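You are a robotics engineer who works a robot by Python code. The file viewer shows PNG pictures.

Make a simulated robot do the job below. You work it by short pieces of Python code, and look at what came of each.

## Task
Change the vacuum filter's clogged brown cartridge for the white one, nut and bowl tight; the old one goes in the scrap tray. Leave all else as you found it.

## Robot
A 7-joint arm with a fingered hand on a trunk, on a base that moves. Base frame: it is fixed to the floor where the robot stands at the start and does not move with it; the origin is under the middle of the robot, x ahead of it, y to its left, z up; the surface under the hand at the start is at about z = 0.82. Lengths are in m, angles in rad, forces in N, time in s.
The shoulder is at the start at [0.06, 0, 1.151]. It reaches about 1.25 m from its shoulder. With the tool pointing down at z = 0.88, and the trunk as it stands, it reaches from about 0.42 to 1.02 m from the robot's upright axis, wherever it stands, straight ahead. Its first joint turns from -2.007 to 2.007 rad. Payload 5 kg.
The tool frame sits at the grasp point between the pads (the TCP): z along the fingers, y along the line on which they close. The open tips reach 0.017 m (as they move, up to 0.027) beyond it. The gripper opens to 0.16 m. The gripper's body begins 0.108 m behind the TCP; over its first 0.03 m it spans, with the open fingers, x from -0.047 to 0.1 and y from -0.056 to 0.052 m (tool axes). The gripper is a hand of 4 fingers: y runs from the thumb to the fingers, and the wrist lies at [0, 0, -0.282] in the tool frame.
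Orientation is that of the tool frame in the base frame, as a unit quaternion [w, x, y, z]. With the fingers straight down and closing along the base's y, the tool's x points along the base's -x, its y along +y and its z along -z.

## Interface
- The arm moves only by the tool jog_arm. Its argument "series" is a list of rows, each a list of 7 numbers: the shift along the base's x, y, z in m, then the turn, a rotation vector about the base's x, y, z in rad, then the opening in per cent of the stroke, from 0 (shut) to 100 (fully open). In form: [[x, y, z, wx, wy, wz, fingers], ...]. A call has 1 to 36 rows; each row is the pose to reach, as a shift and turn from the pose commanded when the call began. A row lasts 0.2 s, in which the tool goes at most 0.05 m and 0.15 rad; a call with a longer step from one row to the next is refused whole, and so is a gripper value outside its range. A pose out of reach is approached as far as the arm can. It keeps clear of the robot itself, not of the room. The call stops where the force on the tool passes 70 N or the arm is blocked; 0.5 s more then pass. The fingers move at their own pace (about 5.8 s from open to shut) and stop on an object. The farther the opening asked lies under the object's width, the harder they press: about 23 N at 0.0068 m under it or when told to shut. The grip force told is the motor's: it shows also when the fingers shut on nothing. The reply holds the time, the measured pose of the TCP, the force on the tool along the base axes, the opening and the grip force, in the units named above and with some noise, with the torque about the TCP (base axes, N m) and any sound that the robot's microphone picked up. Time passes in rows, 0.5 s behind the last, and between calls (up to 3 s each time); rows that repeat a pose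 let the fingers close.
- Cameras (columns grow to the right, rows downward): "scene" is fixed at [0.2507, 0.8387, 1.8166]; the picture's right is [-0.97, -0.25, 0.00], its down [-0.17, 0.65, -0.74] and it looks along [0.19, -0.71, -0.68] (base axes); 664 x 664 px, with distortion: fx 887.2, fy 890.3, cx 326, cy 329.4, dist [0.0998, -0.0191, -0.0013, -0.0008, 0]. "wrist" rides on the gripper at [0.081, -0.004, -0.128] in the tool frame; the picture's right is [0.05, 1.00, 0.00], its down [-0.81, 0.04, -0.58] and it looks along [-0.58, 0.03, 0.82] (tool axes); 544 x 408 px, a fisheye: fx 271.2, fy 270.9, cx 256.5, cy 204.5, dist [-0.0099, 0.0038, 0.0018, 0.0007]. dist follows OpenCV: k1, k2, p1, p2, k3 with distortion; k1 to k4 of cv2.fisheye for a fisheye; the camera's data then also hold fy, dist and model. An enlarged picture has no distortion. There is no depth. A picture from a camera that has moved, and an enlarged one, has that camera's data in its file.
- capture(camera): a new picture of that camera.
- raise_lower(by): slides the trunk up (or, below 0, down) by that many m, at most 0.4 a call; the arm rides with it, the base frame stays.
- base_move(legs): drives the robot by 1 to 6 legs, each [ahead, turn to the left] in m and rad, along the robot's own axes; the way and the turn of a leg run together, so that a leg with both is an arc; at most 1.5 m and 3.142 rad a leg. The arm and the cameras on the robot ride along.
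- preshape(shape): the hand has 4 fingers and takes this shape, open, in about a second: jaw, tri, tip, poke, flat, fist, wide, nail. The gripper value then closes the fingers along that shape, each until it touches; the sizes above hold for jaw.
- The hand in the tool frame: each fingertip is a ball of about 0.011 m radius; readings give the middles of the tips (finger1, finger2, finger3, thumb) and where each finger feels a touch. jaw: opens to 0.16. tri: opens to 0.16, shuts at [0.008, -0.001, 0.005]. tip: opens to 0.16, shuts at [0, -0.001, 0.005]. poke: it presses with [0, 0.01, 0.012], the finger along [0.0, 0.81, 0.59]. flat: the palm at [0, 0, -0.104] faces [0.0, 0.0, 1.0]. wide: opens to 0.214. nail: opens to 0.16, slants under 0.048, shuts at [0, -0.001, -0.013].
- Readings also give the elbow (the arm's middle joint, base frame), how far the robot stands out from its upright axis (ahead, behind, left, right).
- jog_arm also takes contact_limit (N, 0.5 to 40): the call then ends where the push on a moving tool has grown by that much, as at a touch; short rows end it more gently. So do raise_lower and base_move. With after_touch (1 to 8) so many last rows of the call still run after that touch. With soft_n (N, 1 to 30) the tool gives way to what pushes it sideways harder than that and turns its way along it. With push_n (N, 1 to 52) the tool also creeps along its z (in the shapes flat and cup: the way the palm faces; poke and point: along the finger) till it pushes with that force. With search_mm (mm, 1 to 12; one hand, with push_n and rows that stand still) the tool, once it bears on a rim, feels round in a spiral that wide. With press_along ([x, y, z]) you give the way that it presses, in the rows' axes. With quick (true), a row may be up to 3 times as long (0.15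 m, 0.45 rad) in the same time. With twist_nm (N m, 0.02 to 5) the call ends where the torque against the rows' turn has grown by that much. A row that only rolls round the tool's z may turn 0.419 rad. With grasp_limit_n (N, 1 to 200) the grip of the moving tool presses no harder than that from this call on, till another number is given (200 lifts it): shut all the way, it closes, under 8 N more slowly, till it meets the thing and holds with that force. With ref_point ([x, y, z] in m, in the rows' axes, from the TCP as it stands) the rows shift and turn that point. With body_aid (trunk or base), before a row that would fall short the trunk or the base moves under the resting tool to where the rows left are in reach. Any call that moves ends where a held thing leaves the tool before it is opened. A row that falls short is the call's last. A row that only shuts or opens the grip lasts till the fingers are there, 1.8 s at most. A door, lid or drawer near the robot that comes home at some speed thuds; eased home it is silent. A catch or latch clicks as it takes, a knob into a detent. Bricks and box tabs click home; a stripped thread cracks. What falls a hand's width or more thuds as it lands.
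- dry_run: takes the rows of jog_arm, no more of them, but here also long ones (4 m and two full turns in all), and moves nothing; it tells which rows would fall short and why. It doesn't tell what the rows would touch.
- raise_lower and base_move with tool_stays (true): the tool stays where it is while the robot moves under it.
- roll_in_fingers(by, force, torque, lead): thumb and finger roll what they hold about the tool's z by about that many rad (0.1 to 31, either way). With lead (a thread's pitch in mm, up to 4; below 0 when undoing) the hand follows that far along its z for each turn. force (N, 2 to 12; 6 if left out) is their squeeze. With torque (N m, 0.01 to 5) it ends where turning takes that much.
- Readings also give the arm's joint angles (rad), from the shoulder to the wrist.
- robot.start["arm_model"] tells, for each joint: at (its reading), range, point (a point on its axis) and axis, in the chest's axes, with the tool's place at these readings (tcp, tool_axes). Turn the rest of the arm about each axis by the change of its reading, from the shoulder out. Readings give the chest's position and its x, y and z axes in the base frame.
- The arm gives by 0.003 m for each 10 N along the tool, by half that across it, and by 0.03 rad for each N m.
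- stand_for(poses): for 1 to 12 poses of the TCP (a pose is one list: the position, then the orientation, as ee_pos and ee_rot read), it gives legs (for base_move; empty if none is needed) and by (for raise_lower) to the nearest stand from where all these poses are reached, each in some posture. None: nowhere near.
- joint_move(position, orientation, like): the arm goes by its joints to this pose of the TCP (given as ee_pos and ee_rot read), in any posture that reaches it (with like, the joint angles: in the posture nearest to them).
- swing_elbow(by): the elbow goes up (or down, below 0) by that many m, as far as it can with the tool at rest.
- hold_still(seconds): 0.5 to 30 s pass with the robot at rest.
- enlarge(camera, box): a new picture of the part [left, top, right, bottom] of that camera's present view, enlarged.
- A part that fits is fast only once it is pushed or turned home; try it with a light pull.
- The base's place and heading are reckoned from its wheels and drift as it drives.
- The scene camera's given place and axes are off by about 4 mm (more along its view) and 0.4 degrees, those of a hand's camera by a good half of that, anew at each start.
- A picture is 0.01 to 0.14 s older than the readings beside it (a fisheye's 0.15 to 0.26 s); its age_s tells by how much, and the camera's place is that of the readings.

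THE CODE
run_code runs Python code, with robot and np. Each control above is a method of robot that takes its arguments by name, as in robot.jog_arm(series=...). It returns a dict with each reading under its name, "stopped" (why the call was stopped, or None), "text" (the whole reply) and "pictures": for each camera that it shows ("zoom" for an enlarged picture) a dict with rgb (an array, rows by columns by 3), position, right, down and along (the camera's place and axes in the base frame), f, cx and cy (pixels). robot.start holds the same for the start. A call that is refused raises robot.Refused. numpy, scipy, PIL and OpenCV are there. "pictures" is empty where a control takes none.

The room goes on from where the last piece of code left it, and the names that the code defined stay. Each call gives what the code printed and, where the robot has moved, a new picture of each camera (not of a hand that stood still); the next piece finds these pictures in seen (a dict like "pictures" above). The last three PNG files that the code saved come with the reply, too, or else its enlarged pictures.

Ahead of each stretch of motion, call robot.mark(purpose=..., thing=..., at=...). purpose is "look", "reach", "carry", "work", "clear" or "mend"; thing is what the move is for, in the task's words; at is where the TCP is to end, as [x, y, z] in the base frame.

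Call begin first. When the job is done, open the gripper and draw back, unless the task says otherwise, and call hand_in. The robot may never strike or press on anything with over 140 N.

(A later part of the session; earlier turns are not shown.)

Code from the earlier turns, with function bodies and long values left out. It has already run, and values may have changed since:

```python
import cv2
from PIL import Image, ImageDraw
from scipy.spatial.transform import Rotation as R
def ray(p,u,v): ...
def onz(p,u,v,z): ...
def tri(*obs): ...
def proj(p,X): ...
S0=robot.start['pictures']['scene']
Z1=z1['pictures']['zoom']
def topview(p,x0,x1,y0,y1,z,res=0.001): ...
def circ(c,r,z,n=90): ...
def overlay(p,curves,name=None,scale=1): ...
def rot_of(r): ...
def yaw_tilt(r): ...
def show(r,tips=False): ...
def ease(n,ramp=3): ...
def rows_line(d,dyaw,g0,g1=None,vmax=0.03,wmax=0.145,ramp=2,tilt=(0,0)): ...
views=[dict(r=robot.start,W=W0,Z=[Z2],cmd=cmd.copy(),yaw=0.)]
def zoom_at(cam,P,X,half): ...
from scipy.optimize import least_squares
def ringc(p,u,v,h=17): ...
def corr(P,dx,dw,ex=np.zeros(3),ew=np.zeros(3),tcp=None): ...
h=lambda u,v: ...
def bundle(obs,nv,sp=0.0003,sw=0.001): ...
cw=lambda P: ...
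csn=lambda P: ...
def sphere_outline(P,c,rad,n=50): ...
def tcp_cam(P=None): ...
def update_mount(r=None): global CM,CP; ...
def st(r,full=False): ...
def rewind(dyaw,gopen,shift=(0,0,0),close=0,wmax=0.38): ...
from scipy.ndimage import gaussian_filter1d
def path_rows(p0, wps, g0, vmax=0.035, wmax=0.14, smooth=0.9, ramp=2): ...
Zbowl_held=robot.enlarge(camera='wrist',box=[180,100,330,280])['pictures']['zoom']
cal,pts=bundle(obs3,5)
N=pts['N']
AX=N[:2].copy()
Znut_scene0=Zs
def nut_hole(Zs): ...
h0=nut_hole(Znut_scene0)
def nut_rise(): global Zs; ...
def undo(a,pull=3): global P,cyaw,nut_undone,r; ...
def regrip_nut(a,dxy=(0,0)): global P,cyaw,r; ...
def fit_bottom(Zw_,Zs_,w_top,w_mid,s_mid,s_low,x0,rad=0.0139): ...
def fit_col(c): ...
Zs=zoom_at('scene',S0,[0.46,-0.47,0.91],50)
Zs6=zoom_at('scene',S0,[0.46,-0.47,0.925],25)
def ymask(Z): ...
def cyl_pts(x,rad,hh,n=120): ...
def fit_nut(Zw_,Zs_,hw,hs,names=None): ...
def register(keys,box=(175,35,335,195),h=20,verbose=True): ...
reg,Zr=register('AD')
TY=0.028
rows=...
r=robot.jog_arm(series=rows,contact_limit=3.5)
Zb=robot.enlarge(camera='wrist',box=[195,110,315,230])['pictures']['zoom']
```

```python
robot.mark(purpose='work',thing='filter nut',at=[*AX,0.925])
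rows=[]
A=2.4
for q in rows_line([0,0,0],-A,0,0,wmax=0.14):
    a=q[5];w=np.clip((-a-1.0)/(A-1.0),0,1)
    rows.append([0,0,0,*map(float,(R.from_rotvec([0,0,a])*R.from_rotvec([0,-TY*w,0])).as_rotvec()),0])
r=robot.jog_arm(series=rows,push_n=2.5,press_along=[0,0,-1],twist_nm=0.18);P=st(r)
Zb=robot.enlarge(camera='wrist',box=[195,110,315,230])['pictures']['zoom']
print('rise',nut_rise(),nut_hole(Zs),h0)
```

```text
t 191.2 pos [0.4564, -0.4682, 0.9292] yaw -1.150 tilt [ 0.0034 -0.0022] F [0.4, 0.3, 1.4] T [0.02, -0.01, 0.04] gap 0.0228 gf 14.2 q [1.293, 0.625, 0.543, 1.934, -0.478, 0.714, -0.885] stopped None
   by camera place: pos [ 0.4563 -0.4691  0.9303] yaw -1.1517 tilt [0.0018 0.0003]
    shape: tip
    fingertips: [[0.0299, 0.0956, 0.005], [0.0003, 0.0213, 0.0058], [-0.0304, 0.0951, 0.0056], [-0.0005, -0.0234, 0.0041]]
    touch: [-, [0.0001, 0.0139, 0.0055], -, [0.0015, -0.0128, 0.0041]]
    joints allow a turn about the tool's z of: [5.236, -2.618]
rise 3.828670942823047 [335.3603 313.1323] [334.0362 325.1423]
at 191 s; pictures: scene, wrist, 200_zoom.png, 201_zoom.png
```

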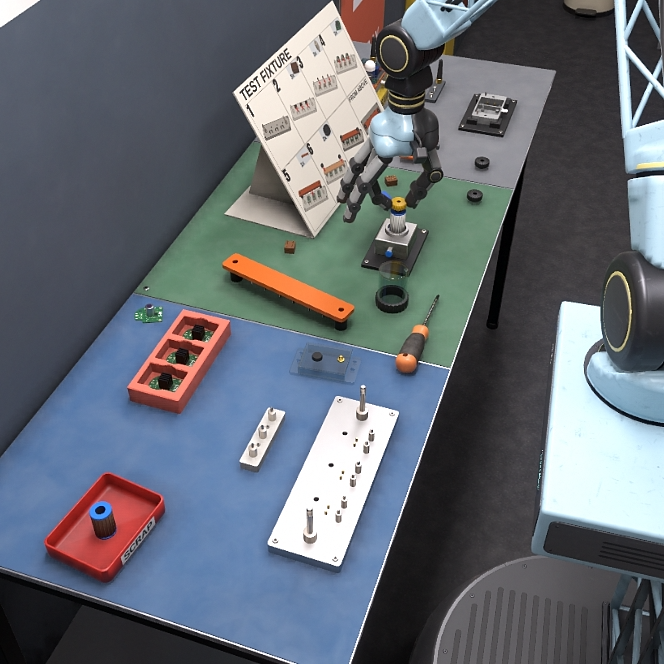

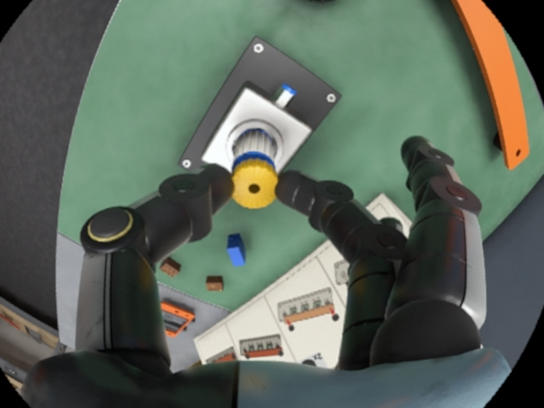

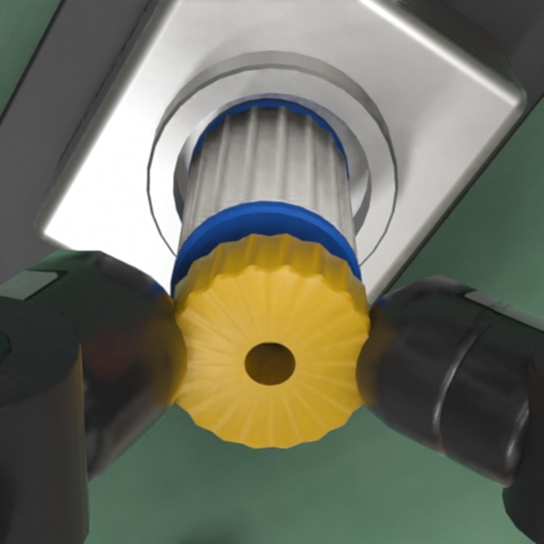

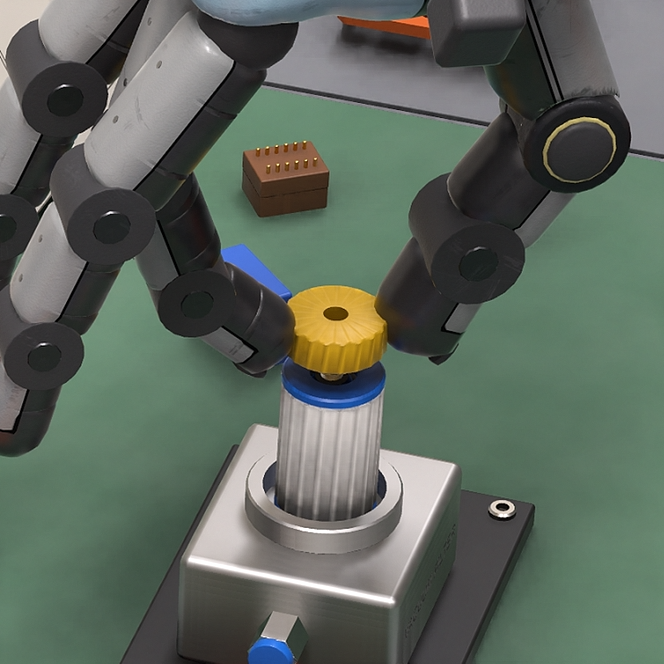

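```python
cyaw=-1.15;nut_done=2.4
def screw(a,push=2,tw=0.18,wmax=0.34,meas=nut_rise):
    global r,cyaw,nut_done,P
    r=robot.jog_arm(series=rows_line([0,0,0],-a,0,0,wmax=wmax),push_n=push,press_along=[0,0,-1],twist_nm=tw)
    if not r['stopped']:cyaw-=a;nut_done+=a
    P=st(r);k=meas();print('DONE turns',nut_done/2/np.pi,'rise mm',k);return k
def regrip_in(a,k):
    global r,cyaw,P
    p=tcp_cam(P)[0];zc=0.5*(p[2]+r['ee_pos'][2])-r['ft_force'][2]*0.0003
    dz=float(np.clip(0.9245+k*0.001-zc,-0.002,0.002));print('dz',dz)
    r=robot.jog_arm(series=rewind(a,24,(0,0,dz)));cyaw+=a;P=st(r)
k=screw(4.25)
for i in range(2):
    if r['stopped'] or k is None or abs(k-(4.2-nut_done/2/np.pi))>0.4:break
    regrip_in(6.5,k)
    k=screw(6.5)
Zb=robot.enlarge(camera='wrist',box=[195,110,315,230])['pictures']['zoom']
```

```text
t 195.9 pos [0.4573, -0.4685, 0.9292] yaw 0.878 tilt [ 0.0009 -0.0018] F [0.2, 1.5, 3.9] T [0.02, 0.02, 0.06] gap 0.0222 gf 14.5 q [0.405, 0.642, -0.597, 1.934, 0.532, 0.728, 2.517] stopped None
   by camera place: pos [ 0.4563 -0.4694  0.9291] yaw 0.8770 tilt [ 0.0039 -0.0003]
    shape: tip
    fingertips: [[0.0299, 0.0956, 0.005], [0.0003, 0.0213, 0.0058], [-0.0304, 0.0951, 0.0056], [-0.0005, -0.0234, 0.0041]]
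    touch: [-, [-0.0003, 0.0146, 0.006], -, [0.0011, -0.0136, 0.0037]]
    joints allow a turn about the tool's z of: [0.873, -6.283]
DONE turns 1.058380371561104 rise mm 2.892738577840299
dz -0.0005875186369204144
t 202.8 pos [0.4572, -0.4694, 0.9273] yaw 1.097 tilt [-0.001   0.0017] F [0.4, -0.1, 0.6] T [0.02, 0.04, -0.05] gap 0.0222 gf 13.9 q [1.581, 0.813, 0.965, 1.932, -0.878, 0.892, -2.82] stopped None
   by camera place: pos [ 0.4565 -0.4692  0.927 ] yaw 1.0996 tilt [-0.0011  0.0011]
    shape: tip
    fingertips: [[0.0309, 0.1119, -0.0044], [0.0001, 0.0211, 0.0064], [-0.0298, 0.1103, -0.0025], [-0.0005, -0.0234, 0.0041]]
    touch: [-, [0.0008, 0.0152, 0.0057], -, [-0.0009, -0.0133, 0.0044]]
    joints allow a turn about the tool's z of: [6.283, -0.349]
t 209.6 pos [0.4562, -0.4683, 0.925] yaw 0.880 tilt [ 0.0017 -0.0036] F [-1.4, -0.4, 1.1] T [0.03, 0.06, 0.01] gap 0.0222 gf 14.0 q [0.337, 0.681, -0.693, 1.936, 0.634, 0.754, 2.431] stopped None
   by camera place: pos [ 0.4572 -0.4694  0.9243] yaw 0.8816 tilt [-0.0004 -0.0054]
    shape: tip
    fingertips: [[0.031, 0.0994, 0.0026], [0.0001, 0.0211, 0.0064], [-0.0305, 0.0947, 0.0039], [-0.0005, -0.0234, 0.0041]]
    touch: [-, [0.0011, 0.0144, 0.0063], -, [-0.0007, -0.0134, 0.0036]]
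    joints allow a turn about the tool's z of: [0.873, -6.283]
DONE turns 2.092887501658424 rise mm 2.0485675307636173
dz 0.002
t 216.5 pos [0.4569, -0.4708, 0.9269] yaw 1.097 tilt [-0.001   0.0017] F [-1.2, -0.5, -0.3] T [0.02, 0.05, 0.05] gap 0.0241 gf 14.1 q [1.527, 0.764, 0.878, 1.932, -0.801, 0.841, -2.875] stopped None
   by camera place: pos [ 0.4568 -0.4698  0.9265] yaw 1.0965 tilt [-0.0002  0.0021]
    shape: tip
    fingertips: [[0.0299, 0.1134, -0.0064], [0.0001, 0.0211, 0.0064], [-0.0302, 0.1128, -0.0055], [-0.0005, -0.0234, 0.0041]]
    touch: [-, [-0.0019, 0.015, 0.0053], -, [-0.0007, -0.0136, 0.0032]]
    joints allow a turn about the tool's z of: [6.283, -0.349]
t 223.3 pos [0.4564, -0.4691, 0.9235] yaw 0.878 tilt [ 0.0045 -0.0001] F [-1.2, -0.4, 1.6] T [0.01, 0.03, 0.03] gap 0.0242 gf 14.2 q [0.288, 0.714, -0.764, 1.93, 0.698, 0.787, 2.381] stopped None
   by camera place: pos [ 0.4572 -0.4704  0.925 ] yaw 0.8781 tilt [ 0.0046 -0.0004]
    shape: tip
    fingertips: [[0.0293, 0.0946, 0.0046], [0.0001, 0.0211, 0.0064], [-0.0297, 0.0944, 0.0043], [0.0003, -0.0233, 0.0032]]
    touch: [-, [-0.0008, 0.0141, 0.0065], -, [-0.0002, -0.0132, 0.0045]]
    joints allow a turn about the tool's z of: [0.873, -6.283]
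DONE turns 3.127394631755743 rise mm 1.0245221191019844
at 223 s; pictures: scene, wrist, 210_zoom.png, 215_zoom.png, 216_zoom.png
```

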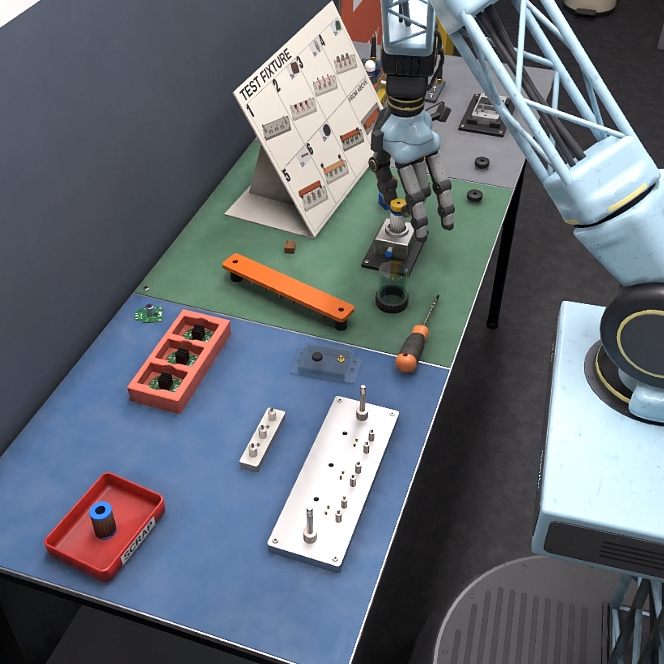

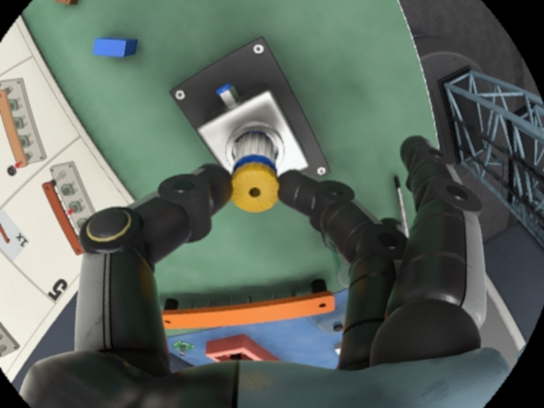

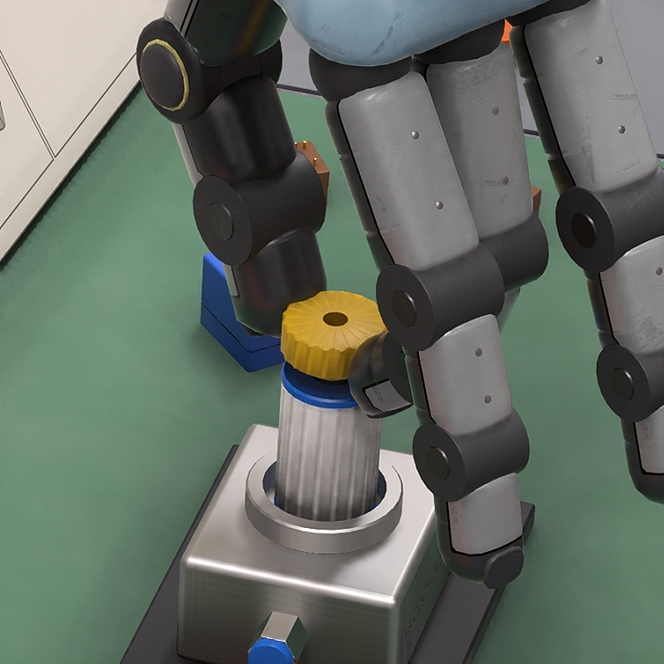

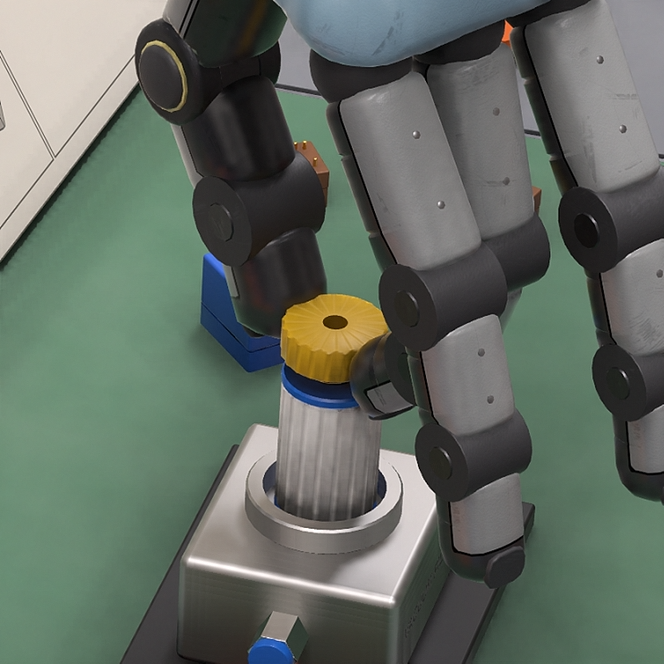

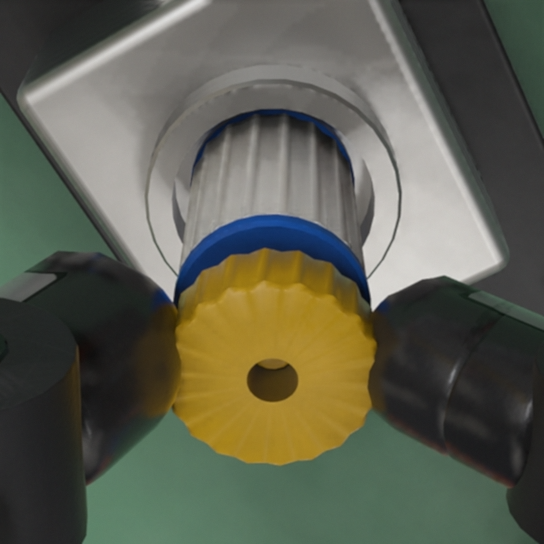

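```python
regrip_in(6.6,k)
k=screw(4.6,tw=0.15,wmax=0.3)
if not r['stopped']:
    r=robot.jog_arm(series=[[0,0,0,0,0,-0.05*(i+1),0] for i in range(36)],twist_nm=0.14)
    P=st(r);y=tcp_cam(P)[1];dy=(y-cyaw+np.pi)%(2*np.pi)-np.pi;cyaw+=dy;nut_done-=dy
    print('turned',nut_done,'rise',nut_rise())
Zb=robot.enlarge(camera='wrist',box=[195,110,315,230])['pictures']['zoom']
```

```text
dz 0.0017306425008131177
t 230.4 pos [0.4567, -0.47, 0.9245] yaw 1.194 tilt [-0.0022  0.0033] F [0.3, 0.5, -1.3] T [0.02, 0.01, 0.03] gap 0.0235 gf 13.6 q [1.538, 0.775, 0.894, 1.932, -0.817, 0.848, -2.962] stopped None
   by camera place: pos [ 0.4582 -0.4717  0.925 ] yaw 1.1943 tilt [-0.0025 -0.    ]
    shape: tip
    fingertips: [[0.0298, 0.1132, -0.0051], [0.0006, 0.0232, 0.0061], [-0.0291, 0.1124, -0.0051], [-0.0002, -0.0227, 0.0042]]
    touch: [-, [0.0007, 0.0151, 0.0063], -, [-0.0009, -0.0127, 0.0037]]
    joints allow a turn about the tool's z of: [6.283, -0.349]
t 235.4 pos [0.4568, -0.4697, 0.924] yaw 2.877 tilt [-0.0005 -0.004 ] F [-0.9, 1.5, 2.3] T [0.05, 0.01, 0.06] gap 0.0233 gf 14.3 q [0.656, 0.585, -0.271, 1.934, 0.251, 0.653, 0.752] stopped None
   by camera place: pos [ 0.4576 -0.4693  0.9241] yaw 2.8761 tilt [ 0.0015 -0.0056]
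    shape: tip
    fingertips: [[0.0296, 0.0992, 0.0031], [0.0003, 0.0219, 0.0058], [-0.0297, 0.0989, 0.0025], [-0.0005, -0.0241, 0.0039]]
    touch: [-, [0.0009, 0.0129, 0.0061], -, [-0.0007, -0.0137, 0.0035]]
    joints allow a turn about the tool's z of: [2.967, -4.887]
DONE turns 3.859507369978462 rise mm None
t 242.7 pos [0.4564, -0.4701, 0.9236] yaw 1.221 tilt [0.0026 0.0067] F [-0.7, -0.1, 1.0] T [0.03, 0.06, 0.11] gap 0.0226 gf 14.4 q [0.335, 0.688, -0.693, 1.927, 0.625, 0.759, 2.101] stopped stopped in row 35: the torque grew by the amount asked; the commanded pose is now the measured one
   by camera place: pos [ 0.4575 -0.4704  0.923 ] yaw 1.2216 tilt [0.002  0.0064]
    shape: tip
    fingertips: [[0.0301, 0.0951, 0.0042], [0.0001, 0.0222, 0.0061], [-0.0297, 0.0989, 0.0025], [-0.0009, -0.022, 0.0044]]
    touch: [-, [-0.0005, 0.0144, 0.0063], -, [0.0001, -0.0124, 0.004]]
    joints allow a turn about the tool's z of: [1.222, -6.283]
    stopped in row 35: the torque grew by the amount asked; the commanded pose is now the measured one
turned 25.911553960679917 rise -0.05704923326984433
at 243 s; pictures: scene, wrist, 222_zoom.png, 225_zoom.png, 226_zoom.png
```

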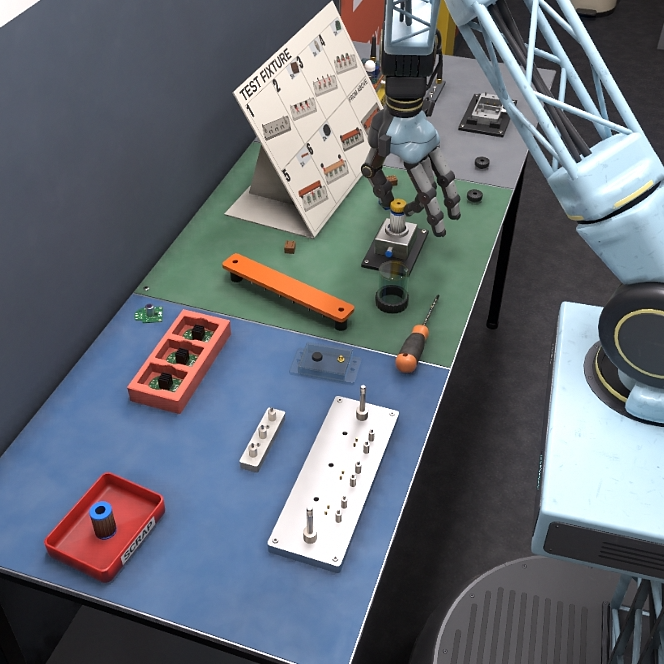

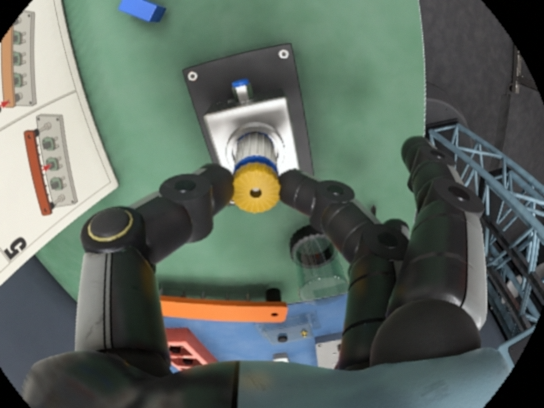

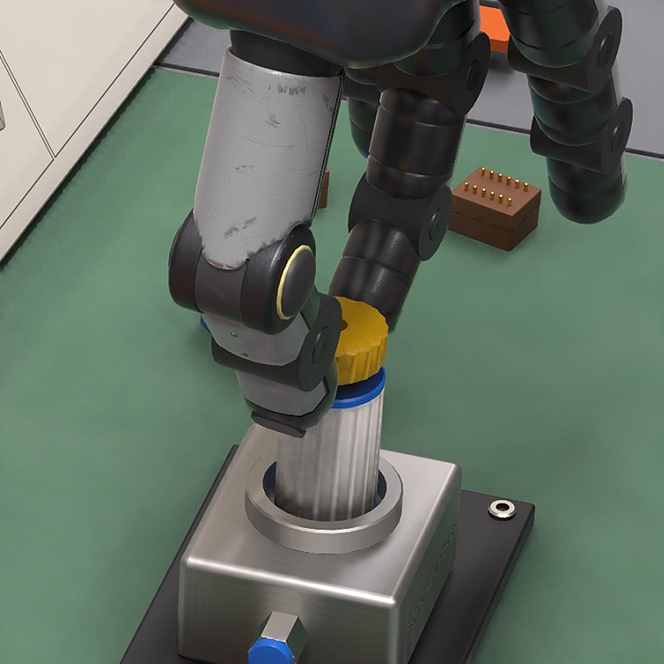

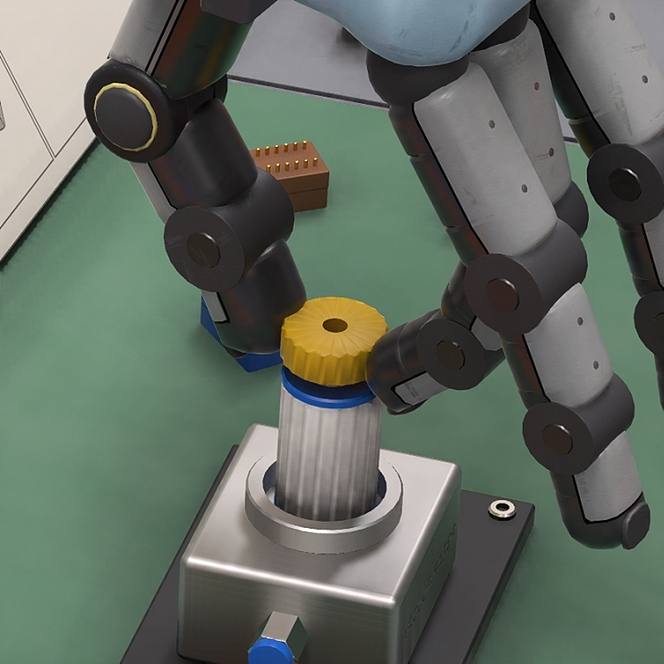

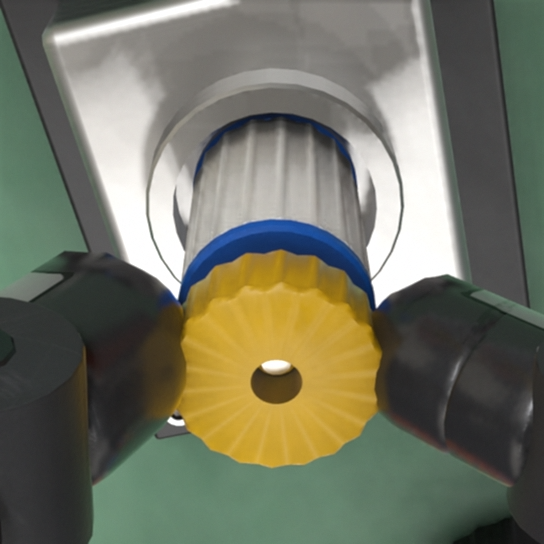

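```python
from scipy.ndimage import map_coordinates
def knurl_phase(Z,hole,z,n_list=(18,20,22,24)):
    Q=cw(Z);c=onz(Q,*hole,z);th=np.linspace(0,2*np.pi,720,endpoint=False);g=Z['rgb'].astype(float).sum(2);sig=0
    for rad in np.linspace(0.007,0.0115,10):
        uv=proj(Q,np.stack([c[0]+rad*np.cos(th),c[1]+rad*np.sin(th),np.full(720,z)],1));sig=sig+map_coordinates(g,[uv[:,1],uv[:,0]],order=1)
    sig-=gaussian_filter1d(sig,25,mode='wrap')
    F={n:np.mean(sig*np.exp(1j*n*th)) for n in n_list};n=max(F,key=lambda n:abs(F[n]))
    return n,round(abs(F[n]),1),round(np.angle(F[n])/n,4)
print('first',knurl_phase(views[5]['Z'][0],(267.5,323.5),N[2]))
print('now',knurl_phase(Zb,(276,381.5),N[2]))
Zb_prev=Zb;Zs_prev=Zs
r=robot.jog_arm(series=[[0,0,0,0,0,-0.02*(i+1),0] for i in range(10)],twist_nm=0.15,grasp_limit_n=18)
P=st(r);y=tcp_cam(P)[1];dy=(y-cyaw+np.pi)%(2*np.pi)-np.pi;cyaw+=dy;nut_done-=dy
print('turned',dy,nut_done,'rise',nut_rise())
Zb=robot.enlarge(camera='wrist',box=[195,110,315,230])['pictures']['zoom']
print('after',knurl_phase(Zb,(276,381.5),N[2]))
```

```text
first (20, np.float64(75.8), np.float64(0.0785))
now (20, np.float64(61.2), np.float64(0.1339))
t 244.3 pos [0.4565, -0.4701, 0.9236] yaw 1.150 tilt [0.0056 0.006 ] F [-0.2, 0.9, 0.2] T [0.02, 0.08, 0.25] gap 0.0227 gf 18.3 q [0.326, 0.695, -0.709, 1.927, 0.641, 0.77, 2.157] stopped stopped in row 5: the torque grew by the amount asked; the commanded pose is now the measured one
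   by camera place: pos [ 0.4577 -0.4698  0.923 ] yaw 1.1517 tilt [0.004  0.0051]
    shape: tip
    fingertips: [[0.0301, 0.0951, 0.0042], [0.0001, 0.0222, 0.0061], [-0.0297, 0.0989, 0.0025], [-0.0002, -0.0228, 0.0025]]
    touch: [-, [-0.0019, 0.0147, 0.0053], -, [0.0009, -0.0135, 0.0038]]
    joints allow a turn about the tool's z of: [1.222, -6.283]
    stopped in row 5: the torque grew by the amount asked; the commanded pose is now the measured one
turned -0.06990747549884802 25.981461436178765 rise -0.0964213763535858
after (20, np.float64(48.6), np.float64(0.1251))
at 244 s; pictures: scene, wrist, 230_zoom.png, 231_zoom.png
```

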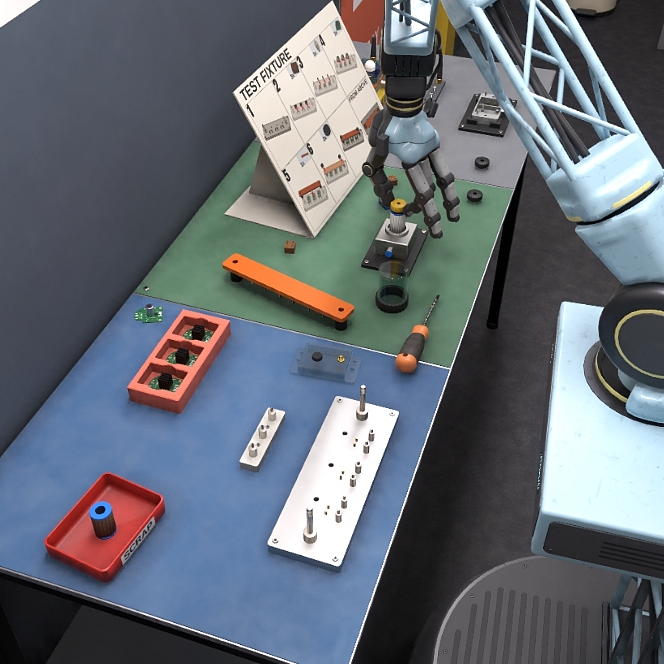

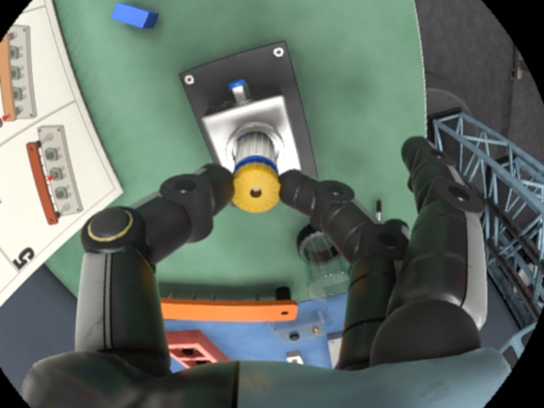

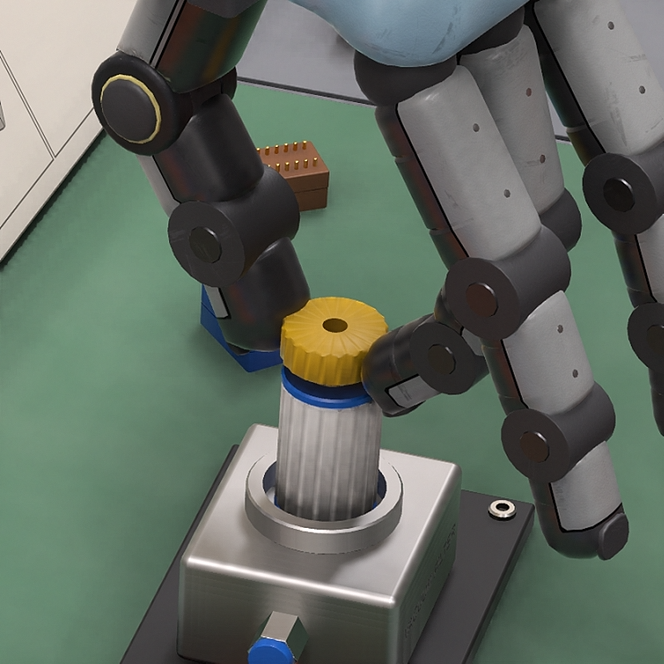

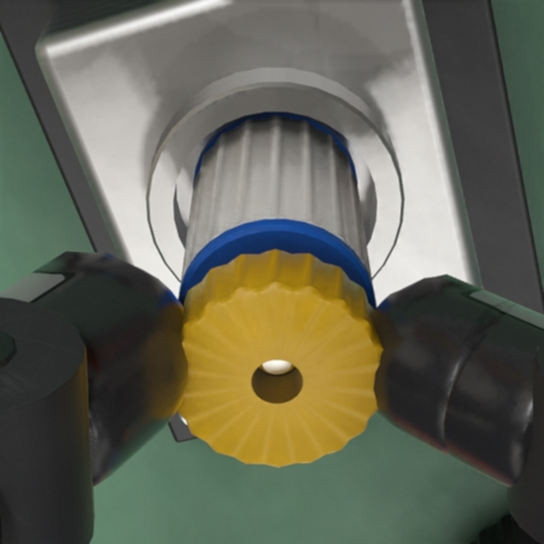

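```python
robot.mark(purpose='clear',thing='filter nut',at=[0.452,-0.44,0.975])
r=robot.jog_arm(series=[[0,0,0,0,0,0,28]]);P=st(r)
Zb=robot.enlarge(camera='wrist',box=[195,110,315,230])['pictures']['zoom'];Znut_final=Zb
print('rise',nut_rise())
p0=tcp_cam(P)[0];tl=tcp_cam(P)[2]
rows=path_rows(p0,[(*AX,0.958,0.8,55),(0.452,-0.44,0.975,1.7,80)],28,wmax=0.145)
r=robot.jog_arm(series=rows);cyaw+=1.7;P=st(r)
BP=np.array([0.4343,-0.327])
robot.mark(purpose='reach',thing='filter bowl',at=[*BP,0.86])
r=robot.preshape(shape='jaw');P=st(r)
p0=tcp_cam(P)[0];dy=-0.2-cyaw
rows=path_rows(p0,[(0.437,-0.345,0.955,dy*0.62,60),(*BP,0.925,dy*0.82,50),(*BP,0.86,dy,44,0.014)],100,wmax=0.145)
print(len(rows))
r=robot.jog_arm(series=rows,grasp_limit_n=200);cyaw+=dy;P=st(r)
Zb=robot.enlarge(camera='wrist',box=[180,100,330,280])['pictures']['zoom']
Zs=zoom_at('scene',S0,[*BP,0.86],55)
```

```text
t 246.0 pos [0.4579, -0.4692, 0.9225] yaw 1.143 tilt [0.0067 0.0043] F [-0.5, 0.2, 0.1] T [0.02, 0.0, 0.0] gap 0.0464 gf 0.0 q [0.326, 0.695, -0.709, 1.927, 0.644, 0.77, 2.162] stopped None
   by camera place: pos [ 0.4573 -0.4712  0.922 ] yaw 1.1429 tilt [0.006  0.0041]
    mean force: [0.15, 0.12, 0.17]
    shape: tip
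    fingertips: [[0.0293, 0.1218, -0.0126], [-0.0011, 0.033, 0.006], [-0.0306, 0.124, -0.014], [-0.0003, -0.0349, 0.0035]]
    joints allow a turn about the tool's z of: [1.222, -6.283]
rise -0.06615531825288906
t 249.5 pos [0.4521, -0.4395, 0.9745] yaw 2.845 tilt [-0.0087  0.0094] F [-0.1, -0.4, 0.1] T [-0.01, 0.02, -0.01] gap 0.1042 gf 0.0 q [0.534, 0.48, -0.372, 1.983, 0.239, 0.721, 0.819] stopped None
   by camera place: pos [ 0.4516 -0.4392  0.976 ] yaw 2.8450 tilt [-0.0058  0.0094]
    shape: tip
    fingertips: [[0.0306, 0.124, -0.0125], [0.0, 0.066, 0.0068], [-0.0306, 0.124, -0.014], [-0.0003, -0.0666, 0.0042]]
    joints allow a turn about the tool's z of: [2.967, -4.887]
t 250.7 pos [0.452, -0.4394, 0.9745] yaw 2.843 tilt [-0.0087  0.0094] F [-0.9, 0.2, -0.9] T [0.01, 0.0, -0.01] gap 0.1593 gf 0.1 q [0.534, 0.482, -0.372, 1.983, 0.241, 0.721, 0.82] stopped None
   by camera place: pos [ 0.4517 -0.4391  0.9759] yaw 2.8444 tilt [-0.0054  0.0095]
    shape: jaw
    fingertips: [[0.0298, 0.0923, 0.0052], [-0.0008, 0.0911, 0.0071], [-0.0292, 0.092, 0.0062], [0.0006, -0.0896, 0.0045]]
26
t 256.3 pos [0.4346, -0.3261, 0.8609] yaw -0.208 tilt [ 0.0031 -0.0084] F [-0.7, -0.2, 1.0] T [0.01, -0.02, 0.01] gap 0.0711 gf 0.1 q [1.019, 0.565, 0.346, 2.241, -0.466, 0.4, -1.651] stopped None
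   by camera place: pos [ 0.4348 -0.326   0.8602] yaw -0.2106 tilt [ 0.0056 -0.0059]
    shape: jaw
    fingertips: [[0.0298, 0.0468, 0.0058], [0.0001, 0.0458, 0.0059], [-0.0299, 0.0459, 0.0057], [-0.0001, -0.0476, 0.0034]]
    joints allow a turn about the tool's z of: [6.109, -1.92]
at 256 s; pictures: scene, wrist, 236_zoom.png, 243_zoom.png, 244_zoom.png
```

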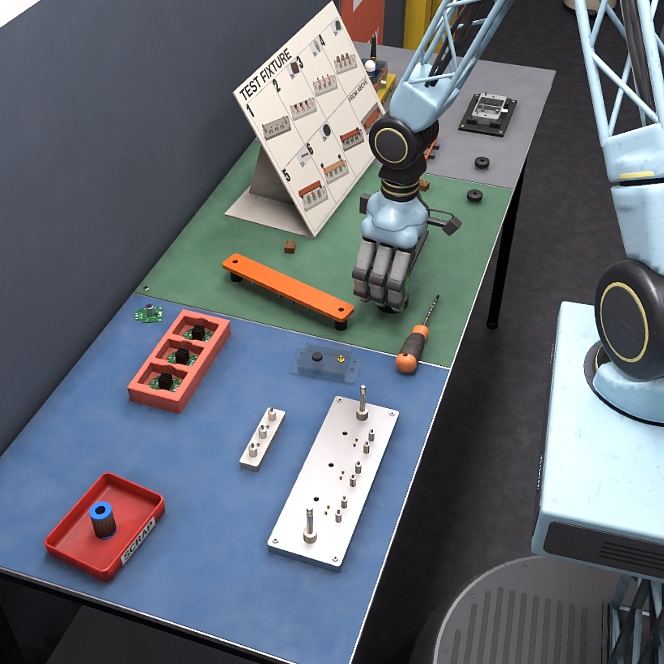

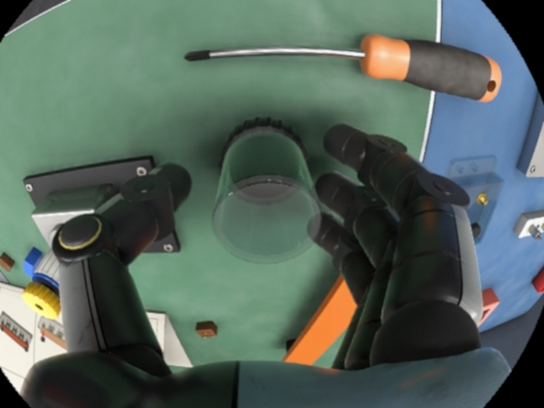

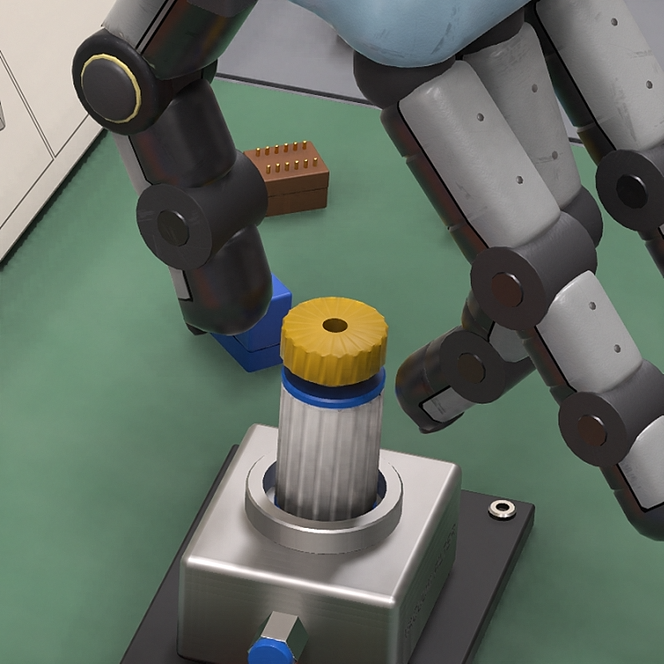

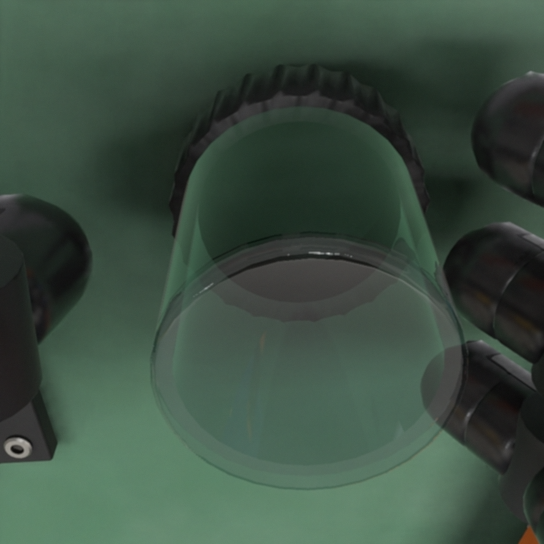

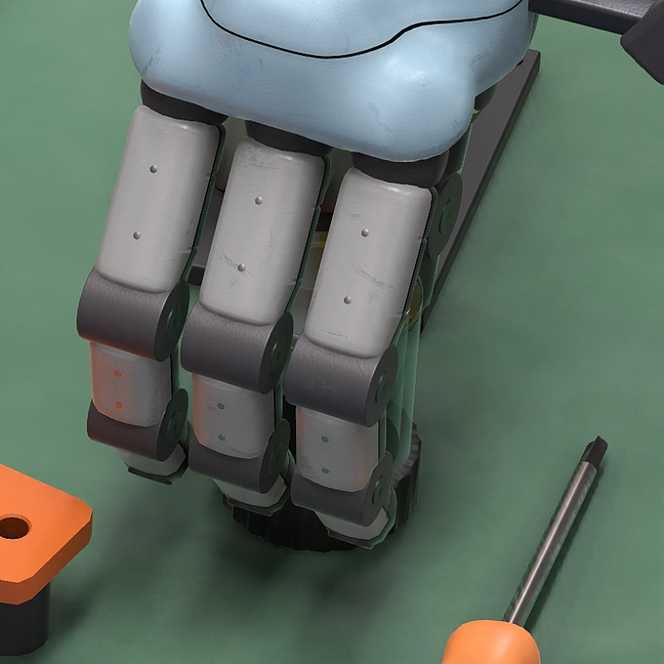

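```python
def fit_circle_ext(Q,ext,x0,rad=None,z=None):
    # ext: left,right,top,bottom (None where unseen)
    def f(x):
        rr=rad if rad else x[2];zz=z if z else x[2]
        a=proj(Q,circ(x,rr,zz,360));m=[a[:,0].min(),a[:,0].max(),a[:,1].min(),a[:,1].max()]
        return [m_-e for m_,e in zip(m,ext) if e is not None]
    s=least_squares(f,x0,x_scale=.001);return s.x,s.fun
a,e=fit_circle_ext(cw(Zb),(150,467,None,490),[*BP,0.026],z=0.8965);print('top now',a,e)
b,e=fit_circle_ext(cw(Zb),(171,431,64,None),[*BP,0.028],z=0.832);print('ring now',b,e)
a0,e=fit_circle_ext(cw(Zbowl_held),(112,434,None,510),[*BP,0.026],z=0.8965);print('top when held',a0,e,tcp_cam(Zbowl_held)[0])
p,y,t,Rt=tcp_cam(P)
d=np.array([*(a[:2]-p[:2]),-0.0008]);print(d)
tl=(-0.0045,0.0065)
rows=rows_line(d,0,44,39,vmax=0.003,ramp=1,tilt=tl)
r=robot.jog_arm(series=rows+[rows[-1][:6]+[0]]);P=st(r)
Zb=robot.enlarge(camera='wrist',box=[180,100,330,280])['pictures']['zoom']
```

```text
top now [ 0.4323 -0.3198  0.0247] [ 0. -0.  0.]
ring now [ 0.4318 -0.3187  0.0291] [ 0. -0.  0.]
top when held [ 0.4337 -0.3266  0.025 ] [-0.  0. -0.] [ 0.4346 -0.327   0.8582]
[-0.0025  0.0063 -0.0008]
t 260.5 pos [0.4318, -0.3211, 0.8594] yaw -0.202 tilt [0.0044 0.0036] F [0.1, 0.0, 0.8] T [0.02, -0.01, -0.02] gap 0.0343 gf 16.6 q [1.004, 0.562, 0.337, 2.253, -0.476, 0.394, -1.641] stopped None
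   by camera place: pos [ 0.4315 -0.3204  0.8588] yaw -0.2015 tilt [0.0026 0.0025]
    shape: jaw
    fingertips: [[0.0301, 0.01, 0.0058], [0.0001, 0.0334, 0.0061], [-0.0305, 0.019, 0.0055], [0.0006, -0.0336, 0.0044]]
    touch: [[0.0216, 0.0059, 0.0053], [-0.0019, 0.0257, 0.0068], [-0.0234, 0.0127, 0.0055], [-0.0002, -0.0237, 0.0043]]
    joints allow a turn about the tool's z of: [6.109, -1.92]
at 260 s; pictures: scene, wrist, 248_zoom.png
```

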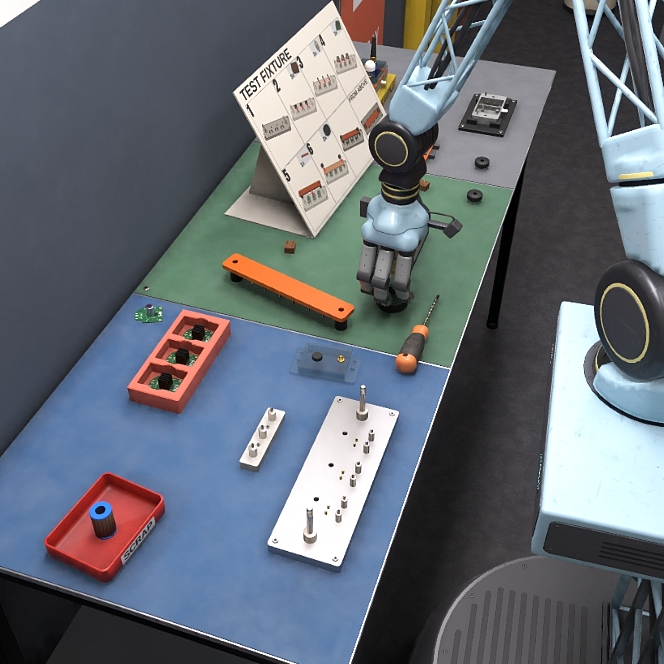

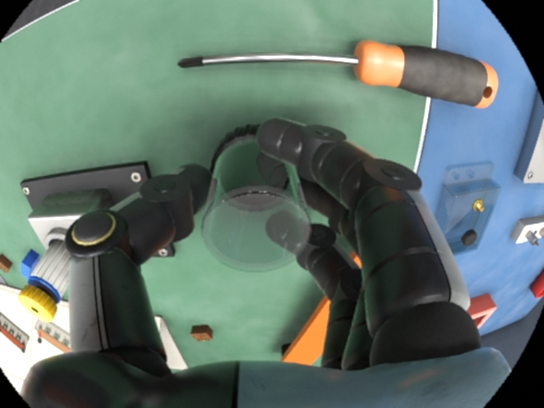

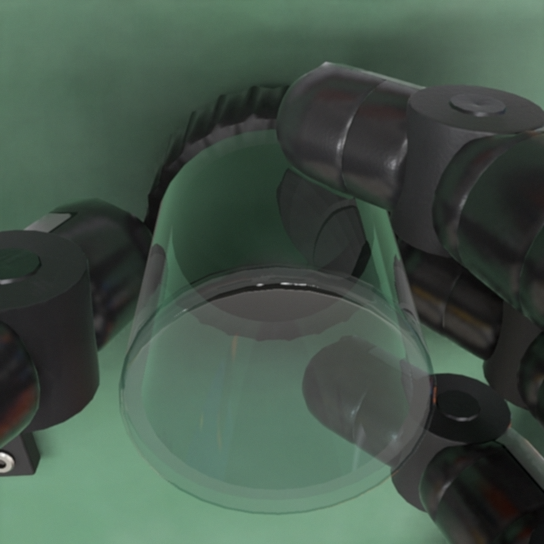

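```python
Zbowl_grip=Zb
robot.mark(purpose='carry',thing='filter bowl',at=[*AX,0.908])
p0=tcp_cam(P)[0];T_=AX+[-0.0004,-0.0009]
rows=path_rows(p0,[(*p0[:2],0.92,0.2,0,0.02),(0.438,-0.36,0.985,0.65,0,0.028),(*T_,0.987,1.2,0,0.024),(*T_,0.955,1.38,0,0.012),(*T_,0.916,1.42,0,0.011)],0)
print(len(rows),robot.dry_run(series=rows)['text'])
r=robot.jog_arm(series=rows);cyaw+=1.42;P=st(r)
Zb=robot.enlarge(camera='wrist',box=[180,100,330,280])['pictures']['zoom']
Zs=zoom_at('scene',S0,[0.46,-0.47,0.89],55)
```

```text
21 every row is in reach
fingertips at the last pose, as now bent (base frame): [[0.437, -0.495, 0.911], [0.425, -0.458, 0.911], [0.45, -0.435, 0.911], [0.489, -0.482, 0.913]]
t 265.2 pos [0.4585, -0.4709, 0.9165] yaw 1.213 tilt [ 0.0011 -0.0016] F [0.1, 0.2, -0.4] T [0.01, 0.0, 0.0] gap 0.0323 gf 16.3 q [1.541, 0.794, 0.901, 1.934, -0.843, 0.843, -2.962] stopped None
   by camera place: pos [ 0.4584 -0.4707  0.9161] yaw 1.2123 tilt [ 0.0009 -0.0012]
    shape: jaw
    fingertips: [[0.0306, 0.0087, 0.0062], [0.0001, 0.0334, 0.0061], [-0.0302, 0.0182, 0.0056], [0.0006, -0.0336, 0.0044]]
    touch: [[0.0223, 0.0057, 0.0064], [-0.0017, 0.0261, 0.0057], [-0.0243, 0.0122, 0.0063], [0.0004, -0.0246, 0.0046]]
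    joints allow a turn about the tool's z of: [6.283, -0.175]
at 265 s; pictures: scene, wrist, 253_zoom.png, 254_zoom.png
```

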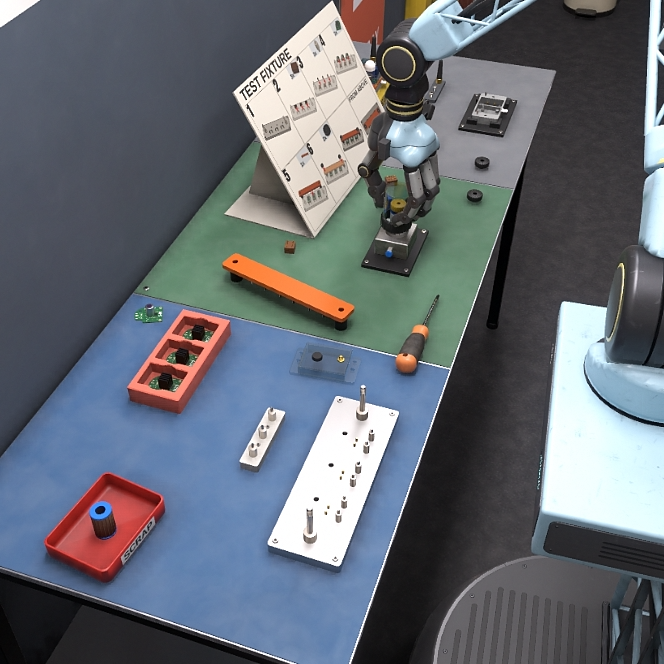

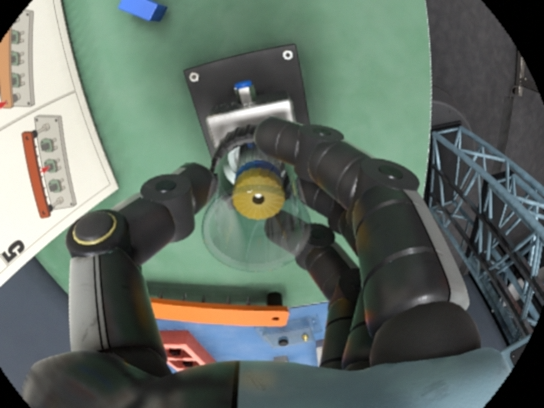

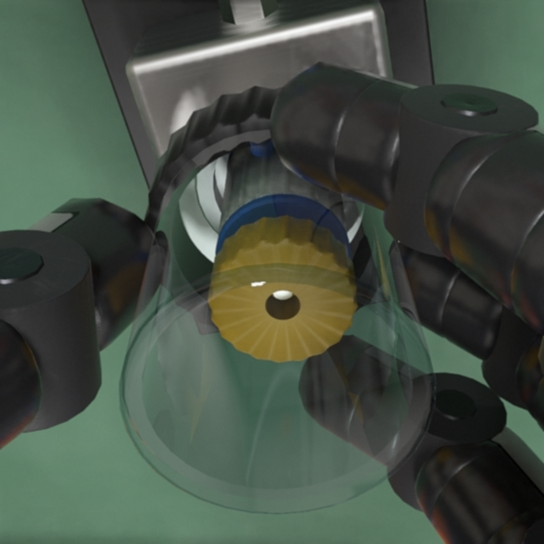

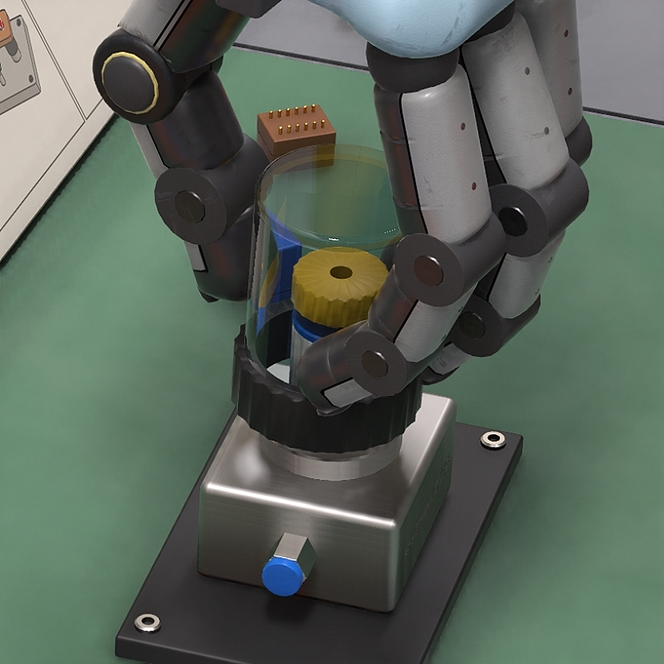

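```python
reg,Zr=register('AD')
print('nut predicted',proj(reg(Zb),N),'seen 282.5,305')
def ext(Q,c,rad):
    a=proj(Q,circ(c,rad,c[2],360));return np.array([a[:,0].min(),a[:,0].max(),a[:,1].min(),a[:,1].max()])
def ftop(x):
    a=ext(reg(Zb),x,x[3]);b=ext(csn(Zs),x,x[3])
    return [a[0]-120,a[1]-436,a[3]-514,b[0]-259,b[2]-143]
s=least_squares(ftop,[*AX,0.953,0.0255],x_scale=.001);print('top',s.x,s.fun)
def fbot(x):
    a=ext(reg(Zb),x,x[3]);b=ext(csn(Zs),x,x[3])
    return [a[2]-85,b[0]-232.5,b[1]-421,b[3]-453.5]
s2=least_squares(fbot,[*AX,0.88,0.0285],x_scale=.001);print('bottom',s2.x,s2.fun)
cs=[circ(s.x,s.x[3],s.x[2],60),circ(s2.x,s2.x[3],s2.x[2],60),circ(s2.x,s2.x[3],s2.x[2]+0.017,60)]
overlay(reg(Zb),cs,'o1.png',1.5);overlay(csn(Zs),cs,'o2.png',1.5);
# the same fit on the first picture, where the bowl was tight
s3=least_squares(lambda x:ext(csn(Z1),[x[0],AX[1]+0.25*(x[0]-AX[0]),x[1]],x[2])[:3]-[237,412,115],[AX[0],0.938,0.0255],x_scale=.001);print('tight top',s3.x)
s4=least_squares(lambda x:ext(csn(Z1),[x[0],AX[1]+0.25*(x[0]-AX[0]),x[1]],x[2])[[0,1,3]]-[218,407,421.5],[AX[0],0.866,0.0285],x_scale=.001);print('tight bottom',s4.x)
```

```text
A [375.2  99.7] [376.1 100.3]
D [ 82.5 174.5] [ 84.6 176.5]
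reg [ 0.0004 -0.0004  0.0002 -0.0003 -0.0001 -0.004 ] [ 0.3058  0.2611 -0.4021 -0.2463  0.4353 -0.39    0.3315 -0.145  -0.06
 -0.807 ]
nut predicted [[283.0769 306.9577]] seen 282.5,305
top [ 0.4578 -0.4697  0.9539  0.0248] [ 1.1226  0.0034 -0.5378 -1.9504 -1.3274]
bottom [ 0.4586 -0.4692  0.8802  0.0281] [-0.  0.  0.  0.]
tight top [0.457  0.938  0.0255]
tight bottom [0.4568 0.8659 0.0284]
at 265 s; pictures: o1.png, o2.png
```

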